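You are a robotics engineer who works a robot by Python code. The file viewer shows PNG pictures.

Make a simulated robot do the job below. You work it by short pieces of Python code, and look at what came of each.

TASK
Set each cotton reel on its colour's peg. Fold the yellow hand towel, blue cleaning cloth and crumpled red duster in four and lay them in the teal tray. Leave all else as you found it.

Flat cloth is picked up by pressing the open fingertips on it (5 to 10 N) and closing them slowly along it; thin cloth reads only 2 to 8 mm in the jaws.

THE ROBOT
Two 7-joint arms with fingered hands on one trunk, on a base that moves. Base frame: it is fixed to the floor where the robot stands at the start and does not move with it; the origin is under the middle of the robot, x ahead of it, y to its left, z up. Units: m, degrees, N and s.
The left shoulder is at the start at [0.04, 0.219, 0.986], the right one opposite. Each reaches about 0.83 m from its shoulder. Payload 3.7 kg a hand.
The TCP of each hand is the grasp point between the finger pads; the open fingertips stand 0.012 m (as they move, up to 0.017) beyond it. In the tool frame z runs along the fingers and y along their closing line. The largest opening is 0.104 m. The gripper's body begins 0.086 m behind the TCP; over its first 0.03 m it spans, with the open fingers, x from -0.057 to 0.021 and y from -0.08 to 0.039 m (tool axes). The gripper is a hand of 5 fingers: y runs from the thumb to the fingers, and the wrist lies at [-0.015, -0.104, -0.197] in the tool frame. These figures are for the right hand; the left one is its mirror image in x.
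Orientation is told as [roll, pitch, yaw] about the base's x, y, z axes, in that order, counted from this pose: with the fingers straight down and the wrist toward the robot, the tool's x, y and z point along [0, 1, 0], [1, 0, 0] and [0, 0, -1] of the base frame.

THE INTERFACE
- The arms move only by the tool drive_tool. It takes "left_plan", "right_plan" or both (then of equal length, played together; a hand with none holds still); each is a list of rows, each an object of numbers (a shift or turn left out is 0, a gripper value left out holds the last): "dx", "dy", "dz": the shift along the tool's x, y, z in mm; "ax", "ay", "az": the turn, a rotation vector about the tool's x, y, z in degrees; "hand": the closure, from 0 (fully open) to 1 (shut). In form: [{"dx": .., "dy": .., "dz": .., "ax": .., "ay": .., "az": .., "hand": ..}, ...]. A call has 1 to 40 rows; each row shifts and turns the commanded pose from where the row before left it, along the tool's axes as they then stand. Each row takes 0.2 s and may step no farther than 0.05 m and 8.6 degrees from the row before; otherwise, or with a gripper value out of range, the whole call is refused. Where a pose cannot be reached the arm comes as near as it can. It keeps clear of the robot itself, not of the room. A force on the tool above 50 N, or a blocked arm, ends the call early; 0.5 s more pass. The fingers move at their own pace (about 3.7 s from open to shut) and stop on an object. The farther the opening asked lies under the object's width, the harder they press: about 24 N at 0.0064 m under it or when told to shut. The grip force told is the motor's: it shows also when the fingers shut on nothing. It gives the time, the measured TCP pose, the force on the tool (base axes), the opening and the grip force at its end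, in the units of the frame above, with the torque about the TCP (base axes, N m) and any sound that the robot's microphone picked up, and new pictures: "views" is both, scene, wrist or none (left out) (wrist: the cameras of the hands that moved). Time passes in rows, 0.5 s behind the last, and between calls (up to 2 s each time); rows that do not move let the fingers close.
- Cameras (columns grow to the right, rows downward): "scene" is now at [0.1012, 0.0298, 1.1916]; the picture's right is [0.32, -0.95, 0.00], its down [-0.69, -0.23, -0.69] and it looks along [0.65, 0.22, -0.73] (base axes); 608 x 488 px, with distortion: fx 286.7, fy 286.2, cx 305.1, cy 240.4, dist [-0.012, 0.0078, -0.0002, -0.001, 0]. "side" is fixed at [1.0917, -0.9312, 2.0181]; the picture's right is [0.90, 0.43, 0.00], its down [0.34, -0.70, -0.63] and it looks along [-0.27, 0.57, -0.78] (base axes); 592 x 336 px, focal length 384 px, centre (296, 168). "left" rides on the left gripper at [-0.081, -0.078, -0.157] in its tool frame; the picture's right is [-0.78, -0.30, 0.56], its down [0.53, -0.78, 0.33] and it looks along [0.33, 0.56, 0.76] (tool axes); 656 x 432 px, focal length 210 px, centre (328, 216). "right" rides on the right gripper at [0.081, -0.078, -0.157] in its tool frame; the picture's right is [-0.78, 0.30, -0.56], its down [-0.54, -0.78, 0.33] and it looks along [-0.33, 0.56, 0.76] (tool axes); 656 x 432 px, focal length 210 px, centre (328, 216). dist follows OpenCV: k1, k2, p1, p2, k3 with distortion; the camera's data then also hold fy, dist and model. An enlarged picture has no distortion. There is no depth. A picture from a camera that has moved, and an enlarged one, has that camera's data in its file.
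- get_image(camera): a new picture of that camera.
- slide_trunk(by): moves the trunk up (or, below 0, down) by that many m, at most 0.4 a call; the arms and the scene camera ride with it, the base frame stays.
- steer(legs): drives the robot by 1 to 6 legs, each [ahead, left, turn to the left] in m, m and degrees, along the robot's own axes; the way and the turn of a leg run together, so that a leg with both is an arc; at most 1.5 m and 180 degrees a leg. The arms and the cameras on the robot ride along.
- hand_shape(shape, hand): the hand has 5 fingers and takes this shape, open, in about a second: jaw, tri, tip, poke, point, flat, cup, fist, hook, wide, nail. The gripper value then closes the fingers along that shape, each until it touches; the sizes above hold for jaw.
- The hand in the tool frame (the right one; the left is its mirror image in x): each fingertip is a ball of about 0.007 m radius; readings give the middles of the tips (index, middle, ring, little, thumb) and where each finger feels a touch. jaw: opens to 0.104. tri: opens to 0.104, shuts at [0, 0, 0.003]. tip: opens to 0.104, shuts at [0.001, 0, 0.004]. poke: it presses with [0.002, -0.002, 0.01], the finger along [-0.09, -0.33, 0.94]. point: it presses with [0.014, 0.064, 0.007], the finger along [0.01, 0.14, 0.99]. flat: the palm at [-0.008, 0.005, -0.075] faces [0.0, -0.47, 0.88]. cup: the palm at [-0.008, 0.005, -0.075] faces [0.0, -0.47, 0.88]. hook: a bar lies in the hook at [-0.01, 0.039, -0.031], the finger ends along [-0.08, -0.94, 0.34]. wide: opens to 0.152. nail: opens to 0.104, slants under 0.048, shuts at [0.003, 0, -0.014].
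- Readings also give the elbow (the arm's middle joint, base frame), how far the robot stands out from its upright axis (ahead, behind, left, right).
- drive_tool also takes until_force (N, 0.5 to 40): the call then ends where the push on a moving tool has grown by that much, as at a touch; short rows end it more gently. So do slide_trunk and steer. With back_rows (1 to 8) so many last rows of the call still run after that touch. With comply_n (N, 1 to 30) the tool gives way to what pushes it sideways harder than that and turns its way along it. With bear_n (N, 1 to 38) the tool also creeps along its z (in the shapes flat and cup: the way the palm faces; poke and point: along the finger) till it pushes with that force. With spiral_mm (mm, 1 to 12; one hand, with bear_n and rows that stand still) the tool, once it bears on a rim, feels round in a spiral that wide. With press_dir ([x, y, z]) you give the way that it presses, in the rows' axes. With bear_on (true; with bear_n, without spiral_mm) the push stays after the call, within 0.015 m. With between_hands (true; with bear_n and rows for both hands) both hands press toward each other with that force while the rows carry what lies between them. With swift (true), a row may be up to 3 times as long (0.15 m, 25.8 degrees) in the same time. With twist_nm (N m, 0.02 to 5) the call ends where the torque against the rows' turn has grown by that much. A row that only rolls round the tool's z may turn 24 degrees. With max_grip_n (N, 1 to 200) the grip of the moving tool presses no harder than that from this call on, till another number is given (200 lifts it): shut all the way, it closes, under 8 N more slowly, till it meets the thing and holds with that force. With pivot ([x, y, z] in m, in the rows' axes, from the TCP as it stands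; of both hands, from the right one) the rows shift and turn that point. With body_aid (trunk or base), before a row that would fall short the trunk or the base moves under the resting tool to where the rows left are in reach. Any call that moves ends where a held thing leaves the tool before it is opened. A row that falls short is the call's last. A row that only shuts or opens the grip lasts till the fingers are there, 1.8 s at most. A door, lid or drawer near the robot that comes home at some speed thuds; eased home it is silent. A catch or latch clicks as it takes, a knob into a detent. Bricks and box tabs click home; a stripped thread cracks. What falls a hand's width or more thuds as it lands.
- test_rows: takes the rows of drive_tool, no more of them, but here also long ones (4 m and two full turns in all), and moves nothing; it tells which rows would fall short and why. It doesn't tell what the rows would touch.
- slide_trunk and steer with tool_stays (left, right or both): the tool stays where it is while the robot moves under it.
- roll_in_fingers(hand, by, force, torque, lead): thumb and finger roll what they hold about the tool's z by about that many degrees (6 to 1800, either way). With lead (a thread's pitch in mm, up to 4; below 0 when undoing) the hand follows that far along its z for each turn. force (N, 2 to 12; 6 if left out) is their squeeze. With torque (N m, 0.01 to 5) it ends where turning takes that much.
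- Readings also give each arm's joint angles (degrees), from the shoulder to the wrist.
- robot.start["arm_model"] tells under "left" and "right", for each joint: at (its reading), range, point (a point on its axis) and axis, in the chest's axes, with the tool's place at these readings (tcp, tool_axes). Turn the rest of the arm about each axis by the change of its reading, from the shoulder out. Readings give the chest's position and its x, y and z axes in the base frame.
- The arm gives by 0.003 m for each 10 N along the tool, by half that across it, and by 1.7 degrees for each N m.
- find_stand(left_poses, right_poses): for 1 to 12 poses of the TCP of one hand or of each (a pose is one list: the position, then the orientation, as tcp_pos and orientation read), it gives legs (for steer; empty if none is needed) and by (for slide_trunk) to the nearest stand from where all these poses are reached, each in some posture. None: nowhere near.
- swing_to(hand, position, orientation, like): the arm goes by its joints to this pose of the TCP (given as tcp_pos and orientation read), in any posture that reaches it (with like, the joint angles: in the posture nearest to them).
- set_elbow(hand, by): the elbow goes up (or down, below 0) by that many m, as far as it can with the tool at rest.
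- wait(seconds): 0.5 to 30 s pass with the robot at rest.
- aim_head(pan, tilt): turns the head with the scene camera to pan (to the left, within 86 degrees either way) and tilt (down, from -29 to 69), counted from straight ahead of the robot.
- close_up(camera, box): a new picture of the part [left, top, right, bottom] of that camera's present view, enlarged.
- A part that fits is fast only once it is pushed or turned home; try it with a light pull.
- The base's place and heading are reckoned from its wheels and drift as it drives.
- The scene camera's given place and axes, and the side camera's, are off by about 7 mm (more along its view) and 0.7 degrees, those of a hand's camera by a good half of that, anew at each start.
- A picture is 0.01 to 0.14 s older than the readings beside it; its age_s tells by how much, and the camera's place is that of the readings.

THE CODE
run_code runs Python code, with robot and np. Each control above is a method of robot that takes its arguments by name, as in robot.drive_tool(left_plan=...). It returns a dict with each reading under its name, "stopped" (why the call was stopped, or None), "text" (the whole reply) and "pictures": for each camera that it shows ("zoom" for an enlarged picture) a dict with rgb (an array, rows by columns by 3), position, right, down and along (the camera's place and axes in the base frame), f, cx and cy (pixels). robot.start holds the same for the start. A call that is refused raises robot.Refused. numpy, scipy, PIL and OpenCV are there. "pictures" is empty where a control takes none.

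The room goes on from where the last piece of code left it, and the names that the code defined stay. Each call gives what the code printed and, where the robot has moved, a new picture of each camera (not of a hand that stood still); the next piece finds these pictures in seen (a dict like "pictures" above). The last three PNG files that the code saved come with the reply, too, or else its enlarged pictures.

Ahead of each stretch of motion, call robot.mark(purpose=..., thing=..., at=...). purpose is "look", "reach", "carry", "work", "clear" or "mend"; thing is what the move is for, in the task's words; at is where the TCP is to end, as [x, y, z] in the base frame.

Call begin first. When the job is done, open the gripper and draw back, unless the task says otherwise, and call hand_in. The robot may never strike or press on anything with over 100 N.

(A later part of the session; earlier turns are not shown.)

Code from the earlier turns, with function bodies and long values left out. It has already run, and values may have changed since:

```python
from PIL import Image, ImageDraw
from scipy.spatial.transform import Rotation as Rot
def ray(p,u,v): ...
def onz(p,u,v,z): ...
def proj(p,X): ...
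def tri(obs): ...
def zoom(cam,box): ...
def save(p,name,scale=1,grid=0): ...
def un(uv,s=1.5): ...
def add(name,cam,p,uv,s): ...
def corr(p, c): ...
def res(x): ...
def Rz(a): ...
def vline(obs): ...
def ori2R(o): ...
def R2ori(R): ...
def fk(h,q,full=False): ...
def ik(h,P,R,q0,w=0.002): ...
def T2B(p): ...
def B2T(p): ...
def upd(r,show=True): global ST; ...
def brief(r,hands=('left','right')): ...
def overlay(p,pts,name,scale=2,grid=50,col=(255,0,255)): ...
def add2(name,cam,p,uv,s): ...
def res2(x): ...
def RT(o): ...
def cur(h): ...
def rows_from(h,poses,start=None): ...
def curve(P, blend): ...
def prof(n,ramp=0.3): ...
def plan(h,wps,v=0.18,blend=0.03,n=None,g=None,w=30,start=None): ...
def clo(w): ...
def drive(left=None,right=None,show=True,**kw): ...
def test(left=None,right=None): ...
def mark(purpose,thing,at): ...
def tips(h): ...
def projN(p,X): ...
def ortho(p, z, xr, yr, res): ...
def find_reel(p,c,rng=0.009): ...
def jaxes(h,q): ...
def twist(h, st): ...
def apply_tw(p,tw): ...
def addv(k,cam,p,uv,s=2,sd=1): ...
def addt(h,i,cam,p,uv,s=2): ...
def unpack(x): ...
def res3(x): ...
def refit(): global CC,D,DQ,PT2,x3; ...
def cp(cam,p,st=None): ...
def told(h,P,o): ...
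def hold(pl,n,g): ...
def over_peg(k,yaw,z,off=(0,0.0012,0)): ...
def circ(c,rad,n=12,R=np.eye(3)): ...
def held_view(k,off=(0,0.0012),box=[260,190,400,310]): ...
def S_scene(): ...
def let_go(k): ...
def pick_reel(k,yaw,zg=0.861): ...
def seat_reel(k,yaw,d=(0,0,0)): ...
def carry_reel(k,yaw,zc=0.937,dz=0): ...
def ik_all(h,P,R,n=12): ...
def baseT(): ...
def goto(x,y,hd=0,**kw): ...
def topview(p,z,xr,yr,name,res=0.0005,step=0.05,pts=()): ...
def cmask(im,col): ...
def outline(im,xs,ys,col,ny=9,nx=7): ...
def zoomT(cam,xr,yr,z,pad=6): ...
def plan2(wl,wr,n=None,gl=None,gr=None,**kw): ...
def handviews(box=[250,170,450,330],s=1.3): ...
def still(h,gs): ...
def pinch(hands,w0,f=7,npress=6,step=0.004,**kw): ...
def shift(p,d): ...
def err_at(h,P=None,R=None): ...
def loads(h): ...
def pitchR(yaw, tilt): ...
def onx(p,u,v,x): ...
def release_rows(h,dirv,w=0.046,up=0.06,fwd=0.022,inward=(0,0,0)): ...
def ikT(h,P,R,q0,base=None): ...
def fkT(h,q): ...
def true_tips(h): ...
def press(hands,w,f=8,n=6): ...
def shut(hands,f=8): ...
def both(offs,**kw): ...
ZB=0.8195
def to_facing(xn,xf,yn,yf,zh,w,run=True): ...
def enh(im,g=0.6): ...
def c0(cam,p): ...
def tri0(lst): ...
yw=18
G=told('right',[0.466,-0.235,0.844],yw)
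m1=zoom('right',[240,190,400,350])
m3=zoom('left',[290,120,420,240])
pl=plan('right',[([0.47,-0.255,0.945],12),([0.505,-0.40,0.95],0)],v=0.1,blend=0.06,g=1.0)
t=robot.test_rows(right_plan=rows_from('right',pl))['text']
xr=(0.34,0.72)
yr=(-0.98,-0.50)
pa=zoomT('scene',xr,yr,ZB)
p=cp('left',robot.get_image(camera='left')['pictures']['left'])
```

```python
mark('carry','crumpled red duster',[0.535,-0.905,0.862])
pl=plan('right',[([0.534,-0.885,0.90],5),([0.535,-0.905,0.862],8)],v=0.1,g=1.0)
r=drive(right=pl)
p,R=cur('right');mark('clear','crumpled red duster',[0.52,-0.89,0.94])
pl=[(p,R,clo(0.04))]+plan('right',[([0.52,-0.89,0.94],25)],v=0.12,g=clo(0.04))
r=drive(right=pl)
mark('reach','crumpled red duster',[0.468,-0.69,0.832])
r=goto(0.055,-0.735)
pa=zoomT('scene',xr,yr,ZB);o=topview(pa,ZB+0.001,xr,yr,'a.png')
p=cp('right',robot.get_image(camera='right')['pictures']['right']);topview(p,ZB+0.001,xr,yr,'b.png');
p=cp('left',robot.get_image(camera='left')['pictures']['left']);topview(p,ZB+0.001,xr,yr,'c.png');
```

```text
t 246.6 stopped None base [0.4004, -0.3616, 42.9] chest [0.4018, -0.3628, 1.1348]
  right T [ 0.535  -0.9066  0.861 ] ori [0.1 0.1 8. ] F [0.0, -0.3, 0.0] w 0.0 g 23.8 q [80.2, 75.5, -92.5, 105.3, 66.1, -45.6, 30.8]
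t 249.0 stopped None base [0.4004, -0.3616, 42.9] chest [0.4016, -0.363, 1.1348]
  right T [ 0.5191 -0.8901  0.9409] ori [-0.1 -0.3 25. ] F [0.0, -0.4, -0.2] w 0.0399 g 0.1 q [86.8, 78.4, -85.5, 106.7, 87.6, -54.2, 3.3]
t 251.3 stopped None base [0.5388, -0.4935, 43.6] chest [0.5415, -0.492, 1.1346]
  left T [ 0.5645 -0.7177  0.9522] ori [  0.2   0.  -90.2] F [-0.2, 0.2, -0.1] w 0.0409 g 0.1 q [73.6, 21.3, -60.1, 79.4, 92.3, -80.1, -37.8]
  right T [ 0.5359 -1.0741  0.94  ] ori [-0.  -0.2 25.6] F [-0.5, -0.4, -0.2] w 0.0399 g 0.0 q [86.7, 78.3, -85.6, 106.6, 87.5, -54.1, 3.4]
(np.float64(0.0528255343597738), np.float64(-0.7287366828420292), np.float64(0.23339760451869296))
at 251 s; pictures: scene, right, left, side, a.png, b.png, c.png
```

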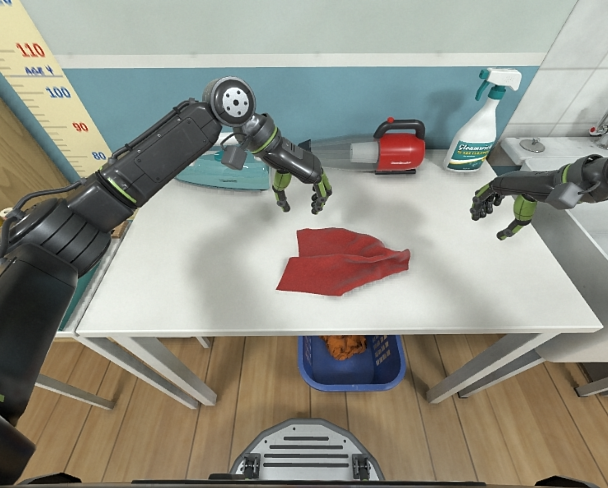

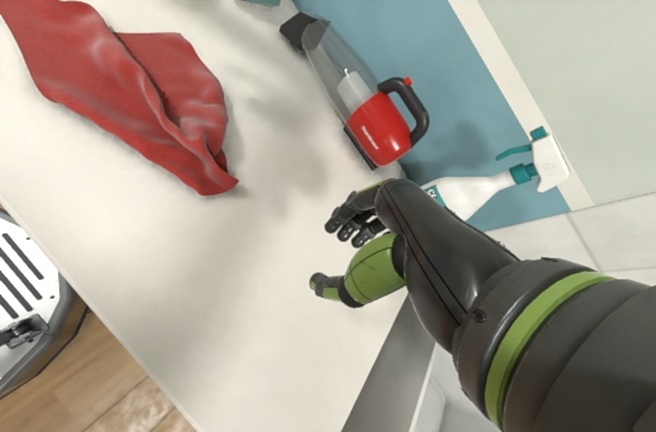

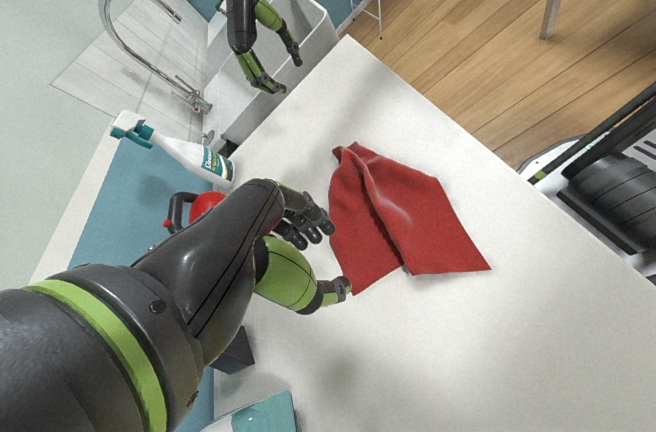

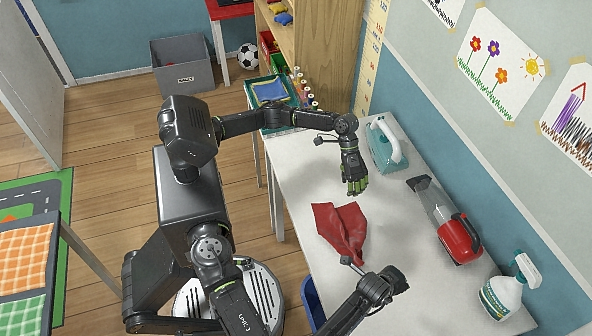

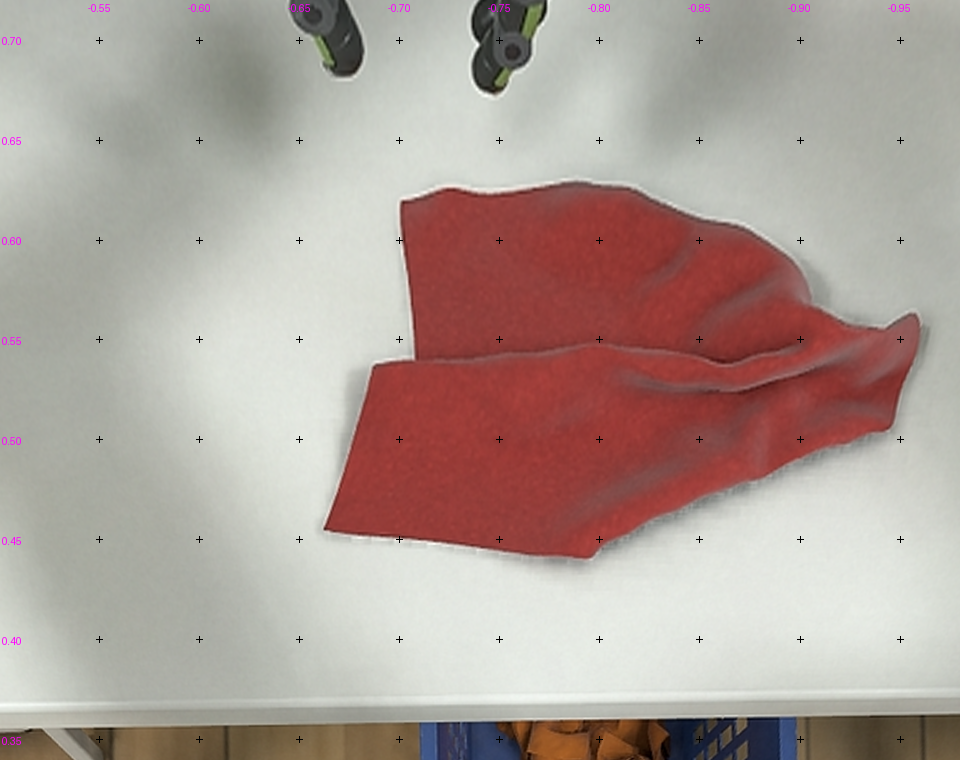

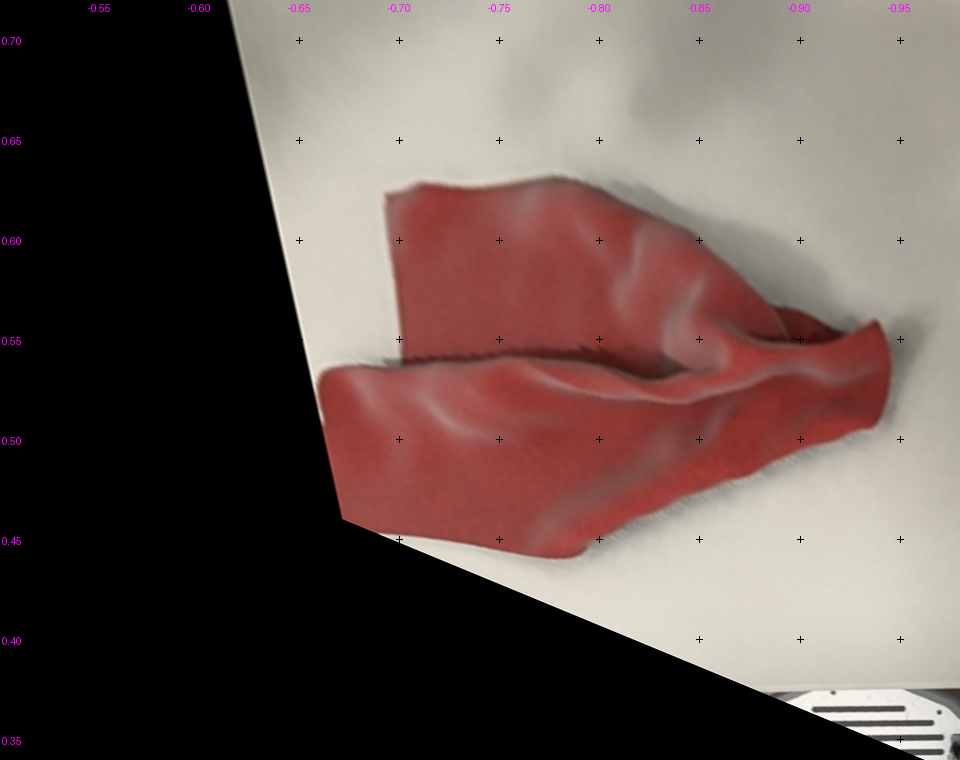

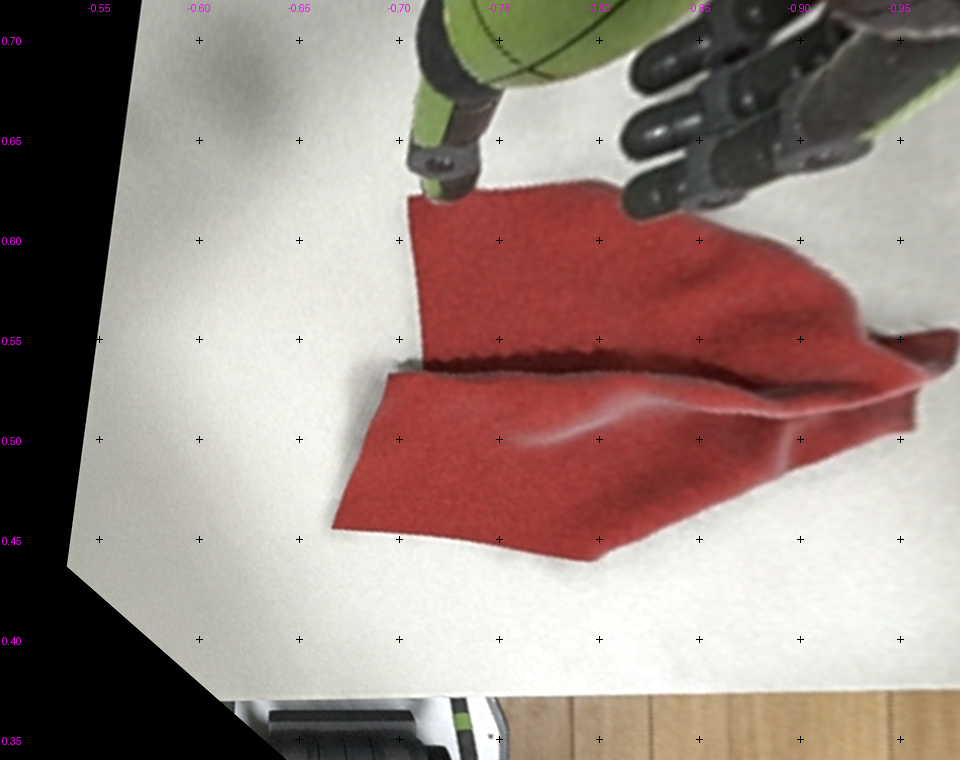

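```python
print(cur('left'),cur('right'),baseT())
```

```text
(array([ 0.5645, -0.7177,  0.9522]), array([[ 1.    , -0.0029,  0.0035],
       [-0.0029, -1.    , -0.    ],
       [ 0.0035,  0.    , -1.    ]])) (array([ 0.5359, -1.0741,  0.94  ]), array([[-0.4326,  0.9016,  0.0031],
       [ 0.9016,  0.4326,  0.0015],
       [ 0.    ,  0.0035, -1.    ]])) (np.float64(0.0528255343597738), np.float64(-0.7287366828420292), np.float64(0.23339760451869296))
at 251 s; pictures: none, as the robot has not moved
```

```python
p=zoomT('scene',xr,yr,ZB+0.003)
im,xs,ys=topview(p,ZB+0.003,xr,yr,'a.png',pts=[(0.471,-0.700),(0.603,-0.735)])
p2=zoomT('side',xr,yr,ZB+0.003)
topview(p2,ZB+0.003,xr,yr,'b.png',pts=[(0.471,-0.700),(0.603,-0.735)])
Image.fromarray(robot.get_image(camera='scene')['pictures']['scene']['rgb']).resize((1216,976)).save('c.png')
```

```text
at 251 s; pictures: a.png, b.png, c.png
```

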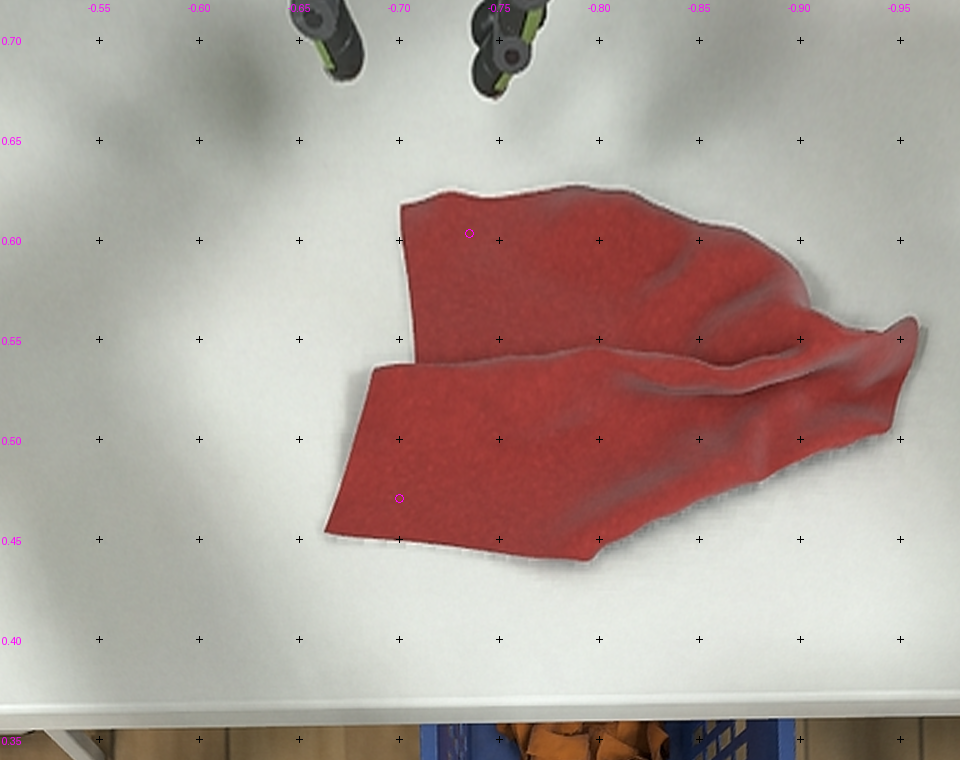

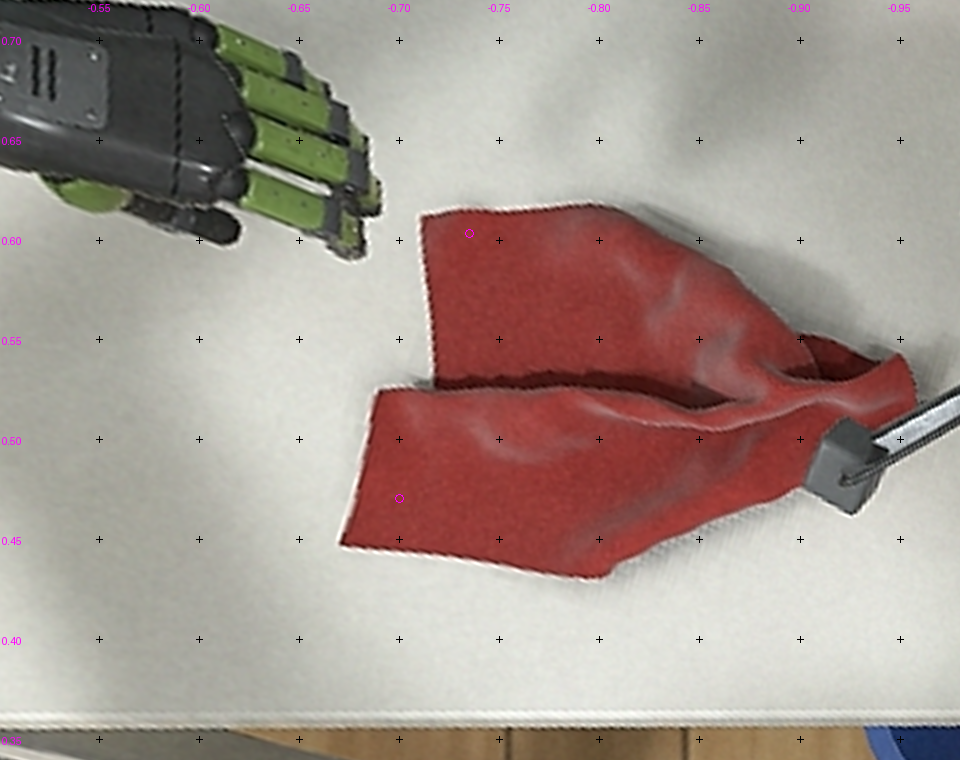

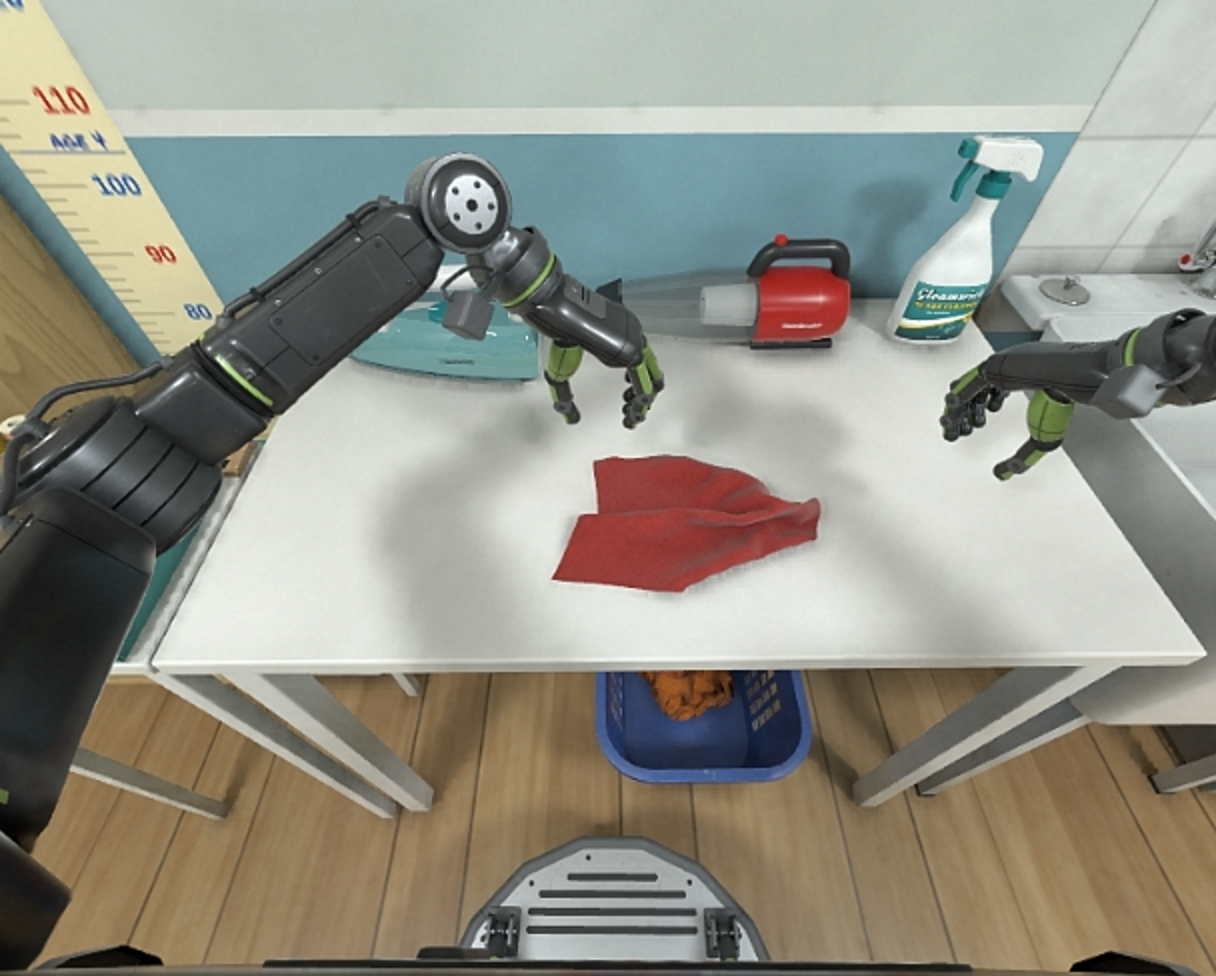

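```python
w=0.036
PR=[0.470,-0.702,0.837];PL=[0.603,-0.736,0.837]
GL=told('left',PL,-90);GR=told('right',PR,90)
print(GL,GR)
pL,_=cur('left');pR,_=cur('right')
L,R_=plan2([(GL+[0,0.006,0.06],-90),(GL,-90)],[([0.475,-0.84,0.915],75),(GR+[0,-0.012,0.045],90),(GR,90)],gl=clo(w),gr=clo(w),v=0.18,w=36,blend=0.04)
print(len(L),[max(np.degrees(Rot.from_matrix(a[1].T@b[1]).magnitude()) for a,b in zip(X[:-1],X[1:])) for X in (L,R_)],[max(np.linalg.norm(a[0]-b[0]) for a,b in zip(X[:-1],X[1:])) for X in (L,R_)])
t=robot.test_rows(left_plan=rows_from('left',L),right_plan=rows_from('right',R_))['text'];print(t)
if t.startswith('every row'):
    mark('reach','crumpled red duster',GR)
    drive(L,R_)
    for h in ('left','right'): print(h,np.round(true_tips(h),4))
    p=zoomT('scene',xr,yr,ZB+0.003)
    save(p,'c.png',1.0)
    handviews()
```

```text
[ 0.6014 -0.7397  0.842 ] [ 0.4703 -0.6978  0.8386]
16 [np.float64(0.04359946410232533), np.float64(7.06363291928007)] [np.float64(0.009912848452339043), np.float64(0.03531673870604969)]
every row is in reach
left fingertips at the last pose, as now bent (base frame): [[0.959, -0.148, 0.838], [0.971, -0.136, 0.838], [0.984, -0.125, 0.842], [0.995, -0.116, 0.854], [0.925, -0.103, 0.839]]
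right fingertips at the last pose, as now bent (base frame): [[0.799, -0.169, 0.834], [0.811, -0.157, 0.834], [0.823, -0.144, 0.838], [0.832, -0.133, 0.85], [0.841, -0.204, 0.835]]
t 255.4 stopped None base [0.5388, -0.4934, 43.6] chest [0.5406, -0.4898, 1.1351]
  left T [ 0.6018 -0.7389  0.8418] ori [  0.1  -0.2 -90.1] F [-0.4, 0.4, -0.1] w 0.0356 g 0.1 q [66.2, 13.0, -62.7, 61.9, 87.7, -72.0, -51.7]
  right T [ 0.4709 -0.6979  0.8382] ori [-0.2  0.  89.9] F [0.1, -0.3, -0.1] w 0.0356 g 0.0 q [77.0, 27.5, -91.5, 99.3, 90.6, -49.5, -22.8]
left [[ 0.5971 -0.7604  0.833 ]
 [ 0.6145 -0.7604  0.8326]
 [ 0.632  -0.7616  0.8371]
 [ 0.6454 -0.7638  0.8483]
 [ 0.6039 -0.7093  0.8337]]
right [[ 0.4645 -0.6768  0.8323]
 [ 0.4814 -0.6772  0.8329]
 [ 0.4986 -0.6761  0.8357]
 [ 0.5135 -0.6742  0.8485]
 [ 0.4703 -0.7272  0.8342]]
at 255 s; pictures: scene, right, left, side, c.png, a.png, b.png
```

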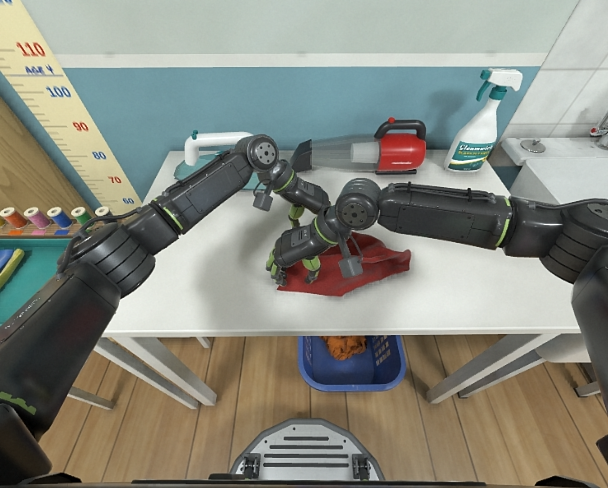

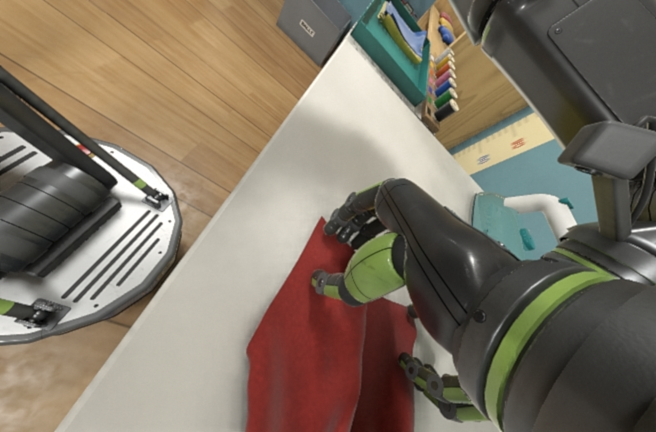

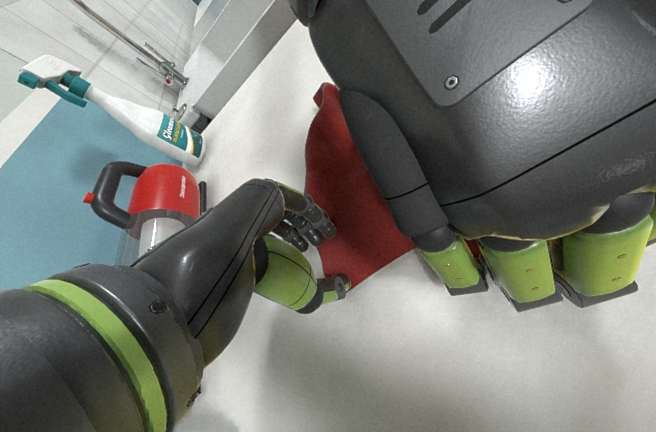

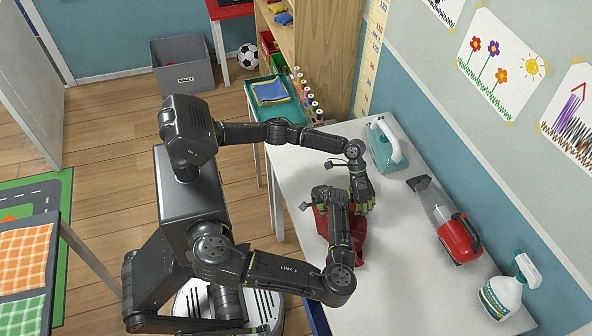

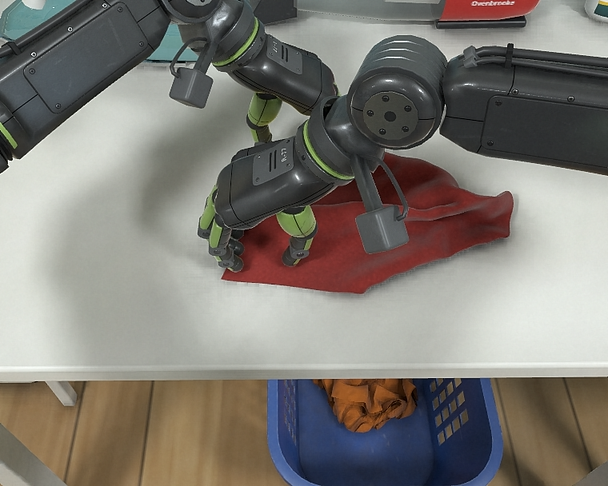

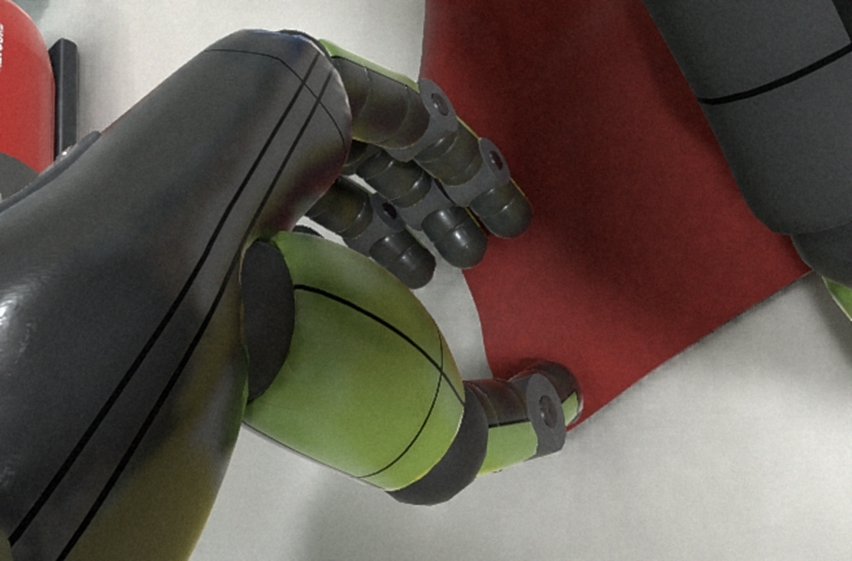

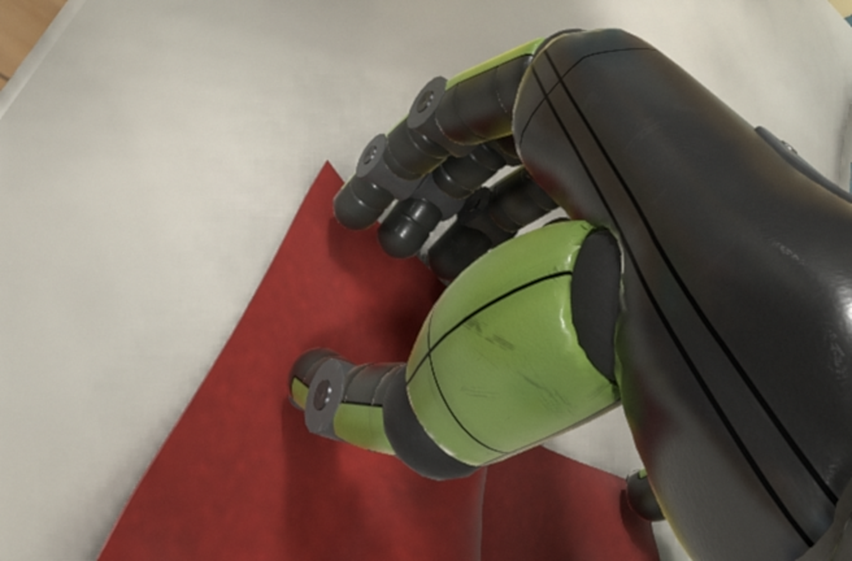

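```python
for h,n,(xa,ya) in (('left','a.png',((0.54,0.67),(-0.81,-0.66))),('right','b.png',((0.42,0.55),(-0.78,-0.63)))):
    q=zoomT(h,xa,ya,ZB+0.002)
    topview(q,ZB+0.002,xa,ya,n,res=0.0002,step=0.02,pts=true_tips(h))
```

```text
at 255 s; pictures: a.png, b.png
```

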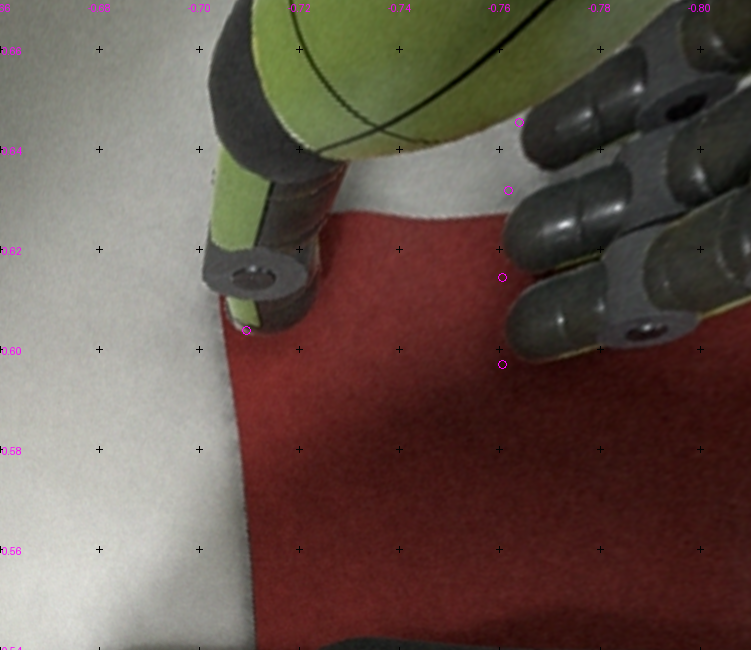

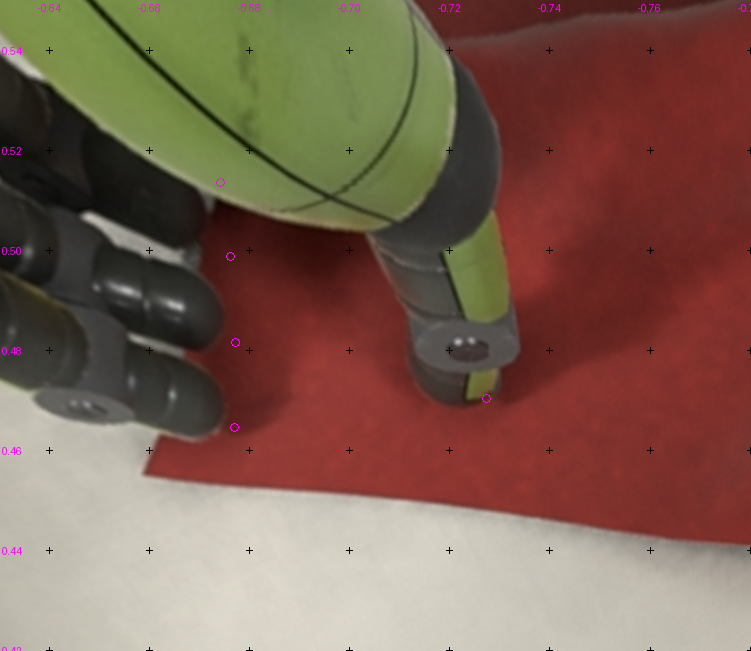

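```python
pL,RL=cur('left');pR,RR=cur('right')
L=[(pL+[0.001,-0.0025,0],RL,clo(w))]*6;R_=[(pR,RR,clo(w))]*6
r=drive(L,R_,bear_n=7.5,bear_on=True)
for h in ('left','right'): loads(h)
if r['stopped'] is None:
    r=shut(('left','right'),7.5)
    print(r['text'][:600])
    handviews()
```

```text
t 257.1 stopped None base [0.5388, -0.4934, 43.6] chest [0.5391, -0.4917, 1.135]
  left T [ 0.6028 -0.7421  0.8369] ori [  0.2  -0.7 -90.1] F [-1.6, -0.3, 8.2] w 0.0356 g 0.0 q [65.8, 12.1, -62.5, 60.2, 87.7, -71.4, -53.0]
  right T [ 0.4704 -0.6974  0.834 ] ori [-0.3 -0.4 90. ] F [0.1, -0.7, 7.9] w 0.0347 g 0.1 q [76.2, 27.5, -91.5, 98.8, 90.5, -48.9, -23.7]
left F(T) [-0.3602  0.4778  5.88  ] F now [-1.3692  0.8806  8.2   ] M tool [-0.1783 -0.0447  0.0388] tips [[-0.006, 0.0238, 0.0037], [0.011, 0.0252, 0.0043], [0.0285, 0.0264, -0.0002], [0.042, 0.0286, -0.0114], [0.0004, -0.0259, 0.003]]
right F(T) [-0.3979 -0.4358  6.4   ] F now [-0.408  -0.5775  7.9   ] M tool [-0.1906  0.0123  0.0111] tips [[0.0053, 0.024, 0.0037], [-0.0108, 0.0249, 0.0037], [-0.028, 0.026, 0.001], [-0.0429, 0.0279, -0.0118], [-0.0006, -0.0262, 0.0033]]
t 260.0 stopped None base [0.5388, -0.4934, 43.6] chest [0.5394, -0.4917, 1.135]
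  left T [ 0.6025 -0.7421  0.837 ] ori [  0.2  -0.3 -90.1] F [-1.2, 0.0, 7.0] w 0.0 g 23.9 q [65.9, 12.1, -62.6, 60.3, 87.5, -71.5, -52.7]
  right T [ 0.4704 -0.6981  0.8345] ori [-0.2 -0.1 90. ] F [-0.1, -1.3, 7.1] w 0.0 g 24.0 q [76.4, 27.3, -91.5, 98.7, 90.5, -49.3, -23.5]
left F(T) [-1.0004  0.3535  7.09  ] F now [-0.8724  0.824   7.    ] M tool [ 0.0205 -0.0219  0.02  ] tips [[-0.0073, 0.0031, 0.004], [0.0103, 0.0033, 0.005], [0.0271, -0.0007, 0.0004], [0.042, 0.0016, -0.0123], [0.0013, -0.0103, 0.0041]]
right F(T) [-0.7957 -1.1192  7.35  ] F now [-0.9654 -0.8764  7.1   ] M tool [0.0513 0.0622 0.0099] tips [[0.0069, 0.0051, 0.0048], [-0.0117, -0.0007, 0.0032], [-0.0278, 0.0001, 0.0007], [-0.0431, 0.0009, -0.012], [0.0011, -0.0083, 0.0044]]
clock: 260.0
left_tcp_pos: [0.9476, -0.1258, 0.837]
left_orientation: [0.2, -0.3, -46.7]
left_ft_force: [-1.2, 0.0, 7.0]
left_mean force: [-0.97, -0.43, 7.09]
left_moment: [0.0, 0.03, -0.02]
left_grip_width: 0.0
left_grasp_force: 23.9
left_shape: jaw
left_fingertips: [[-0.0073, 0.0031, 0.004], [0.0103, 0.0033, 0.005], [0.0271, -0.0007, 0.0004], [0.042, 0.0016, -0.0123], [0.0013, -0.0103, 0.0041]]
left_joint angles: [65.9, 12.1, -62.6, 60.3, 87.5, -71.5, -52.7]
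left_elbow: [0.593, -0.0699, 1.0161]
right_tcp_pos: [0.8213, -0.1845, 0.8345]
right_orientation: [-0.2, -0.1, 133.4]
right_ft_force: [-
at 260 s; pictures: scene, right, left, side, a.png, b.png
```

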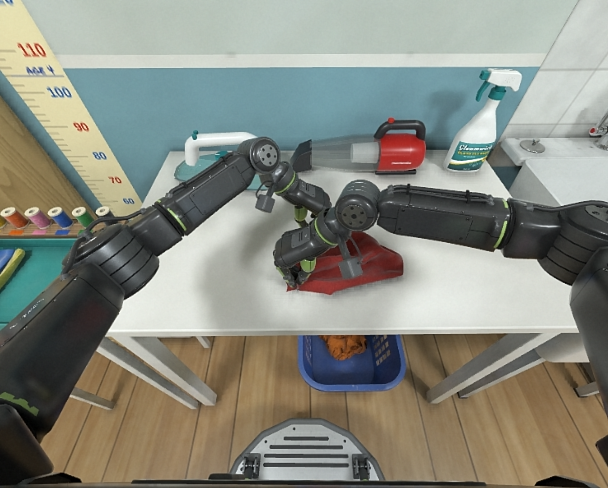

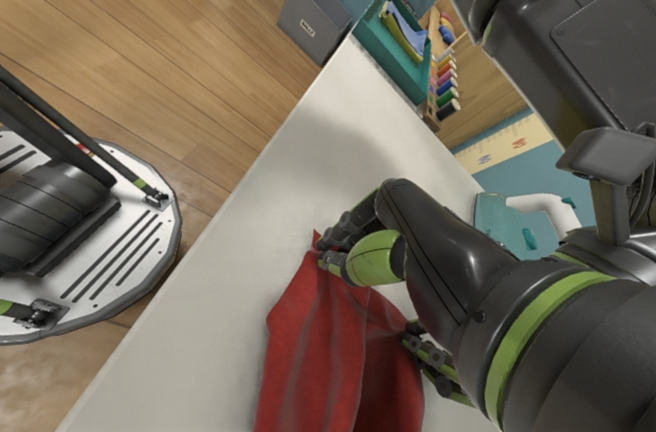

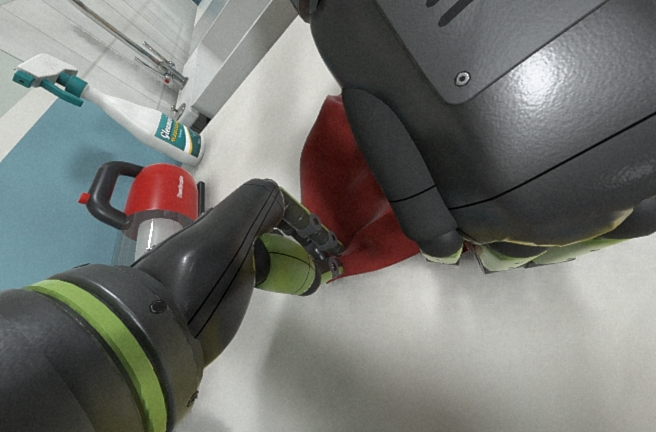

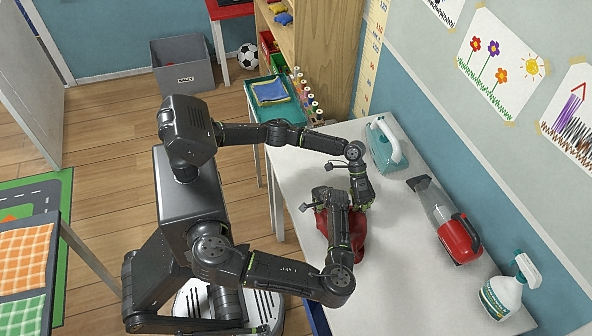

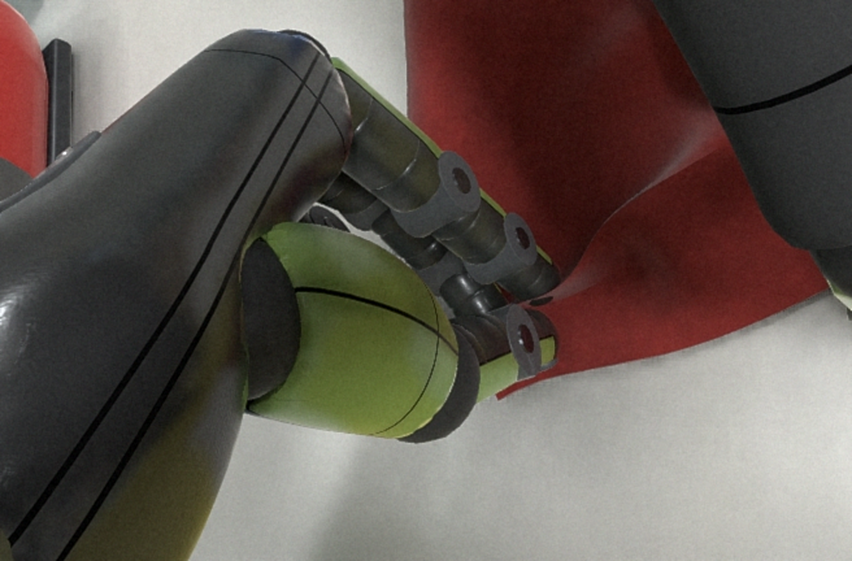

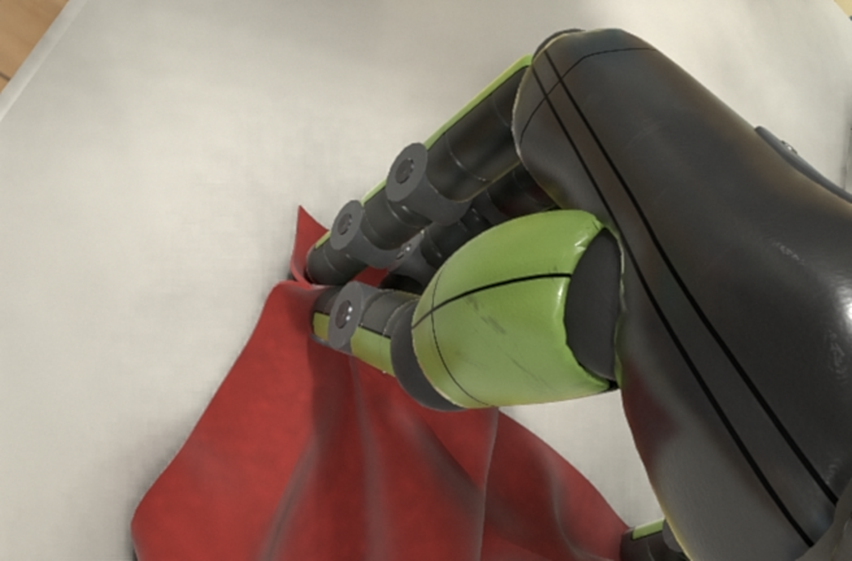

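```python
GL=told('left',[0.636,-0.715,1.10],-90);GR=told('right',[0.426,-0.715,1.10],90)
pL,_=cur('left');pR,_=cur('right')
L,R_=plan2([(pL+[0.002,0.001,0.05],-90),(GL,-90)],[(pR+[-0.002,-0.001,0.05],90),(GR,90)],v=0.15,blend=0.03)
t=robot.test_rows(left_plan=rows_from('left',L),right_plan=rows_from('right',R_))['text'];print(len(L),t)
if t.startswith('every row'):
    mark('work','crumpled red duster',GR)
    r=drive(L,R_)
    for h in ('left','right'): loads(h)
    save(zoom('side',[270,100,450,300]),'a.png',1.5)
    save(zoom('scene',[180,80,480,380]),'b.png',1.5)
```

```text
12 every row is in reach
left fingertips at the last pose, as now bent (base frame): [[0.952, -0.093, 1.096], [0.965, -0.081, 1.096], [0.975, -0.066, 1.099], [0.987, -0.058, 1.112], [0.949, -0.078, 1.096]]
right fingertips at the last pose, as now bent (base frame): [[0.789, -0.225, 1.093], [0.807, -0.216, 1.095], [0.818, -0.204, 1.098], [0.828, -0.193, 1.11], [0.802, -0.23, 1.094]]
t 263.6 stopped None base [0.5388, -0.4934, 43.6] chest [0.5408, -0.49, 1.1354]
  left T [ 0.6359 -0.7186  1.1001] ori [ -0.2   0.2 -89.9] F [-0.4, 0.0, -0.2] w 0.0 g 24.2 q [95.0, 4.6, -53.0, 39.4, 94.0, -95.5, -51.1]
  right T [ 0.4267 -0.7109  1.0977] ori [ 0.1  0.2 90.2] F [-0.3, -0.2, -0.2] w 0.0 g 24.4 q [102.3, 29.3, -74.2, 105.2, 113.1, -71.5, -10.1]
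left F(T) [-1.0004  0.3535  7.09  ] F now [-0.2908  0.2747 -0.2   ] M tool [-0.0493  0.0084  0.0001] tips [[-0.0073, 0.0031, 0.004], [0.0103, 0.0033, 0.005], [0.0271, -0.0007, 0.0004], [0.042, 0.0016, -0.0123], [0.0007, -0.0098, 0.0039]]
right F(T) [-0.7957 -1.1192  7.35  ] F now [-0.3554  0.0606 -0.2   ] M tool [-0.0011 -0.0422  0.0501] tips [[0.0069, 0.0051, 0.0048], [-0.0117, -0.0007, 0.0032], [-0.0278, 0.0001, 0.0007], [-0.0431, 0.0009, -0.012], [-0.0005, -0.0064, 0.0037]]
at 264 s; pictures: scene, right, left, side, a.png, b.png
```

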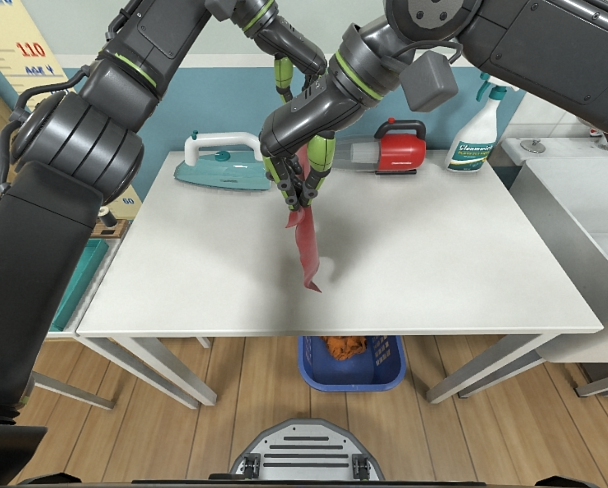

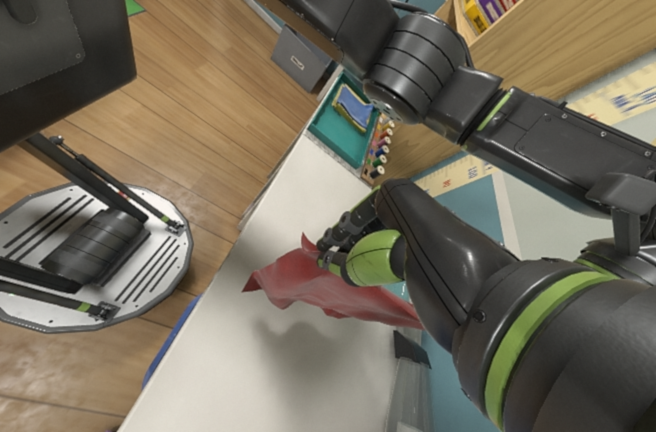

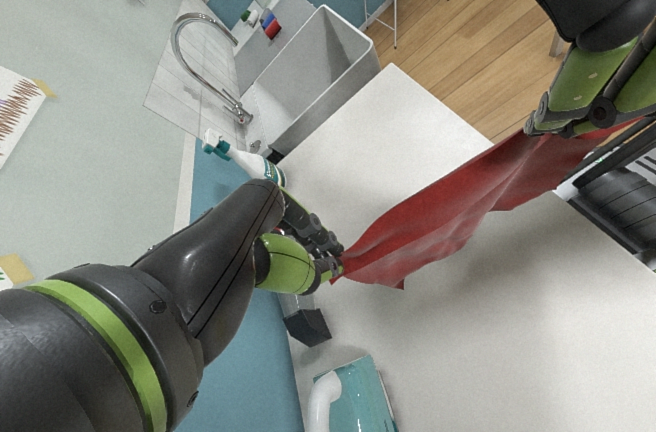

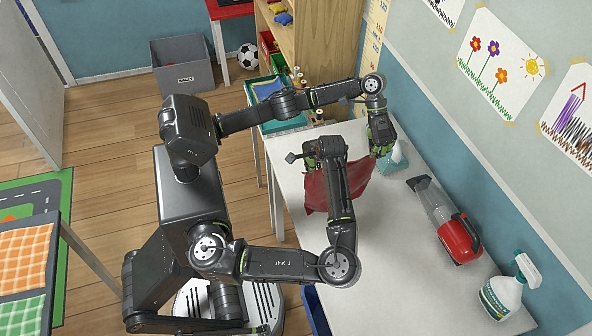

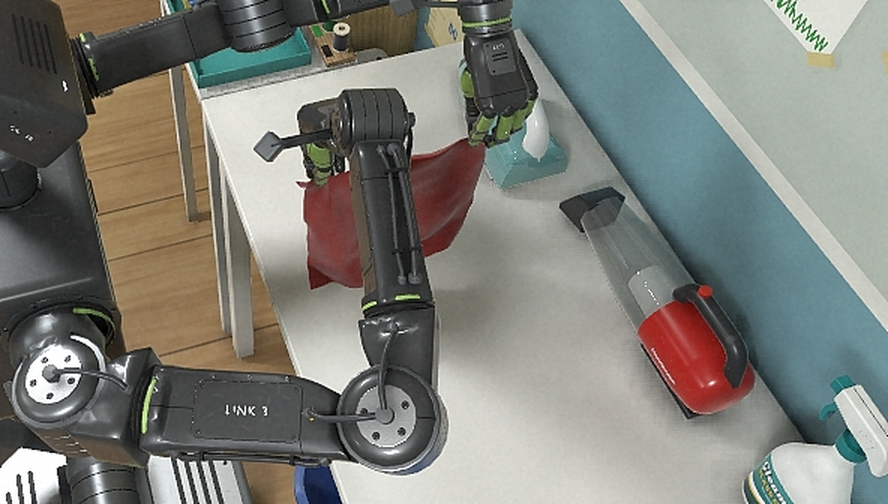

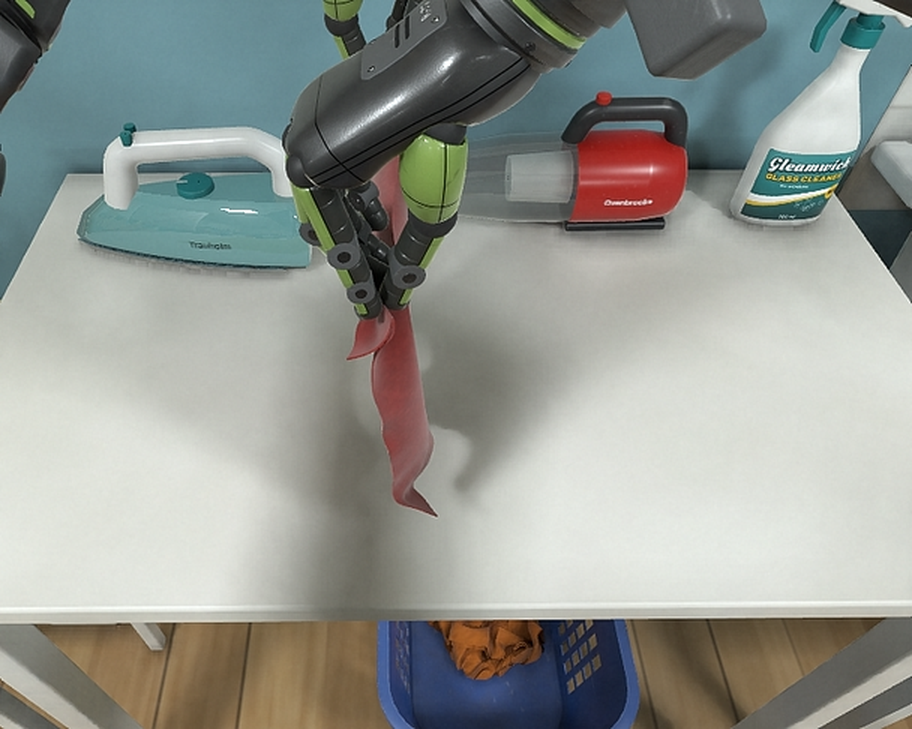

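```python
zs=cp('side',zoom('side',[285,135,395,230]));save(zs,'a.png',1.6)
zl=cp('left',zoom('left',[310,100,656,330]));save(zl,'b.png',1.4)
zr=cp('right',zoom('right',[220,210,440,350]));save(zr,'c.png',1.4)
print(zs['rgb'].shape,zl['rgb'].shape,zr['rgb'].shape)
```

```text
(336, 592, 3) (432, 656, 3) (432, 656, 3)
at 266 s; pictures: a.png, b.png, c.png
```

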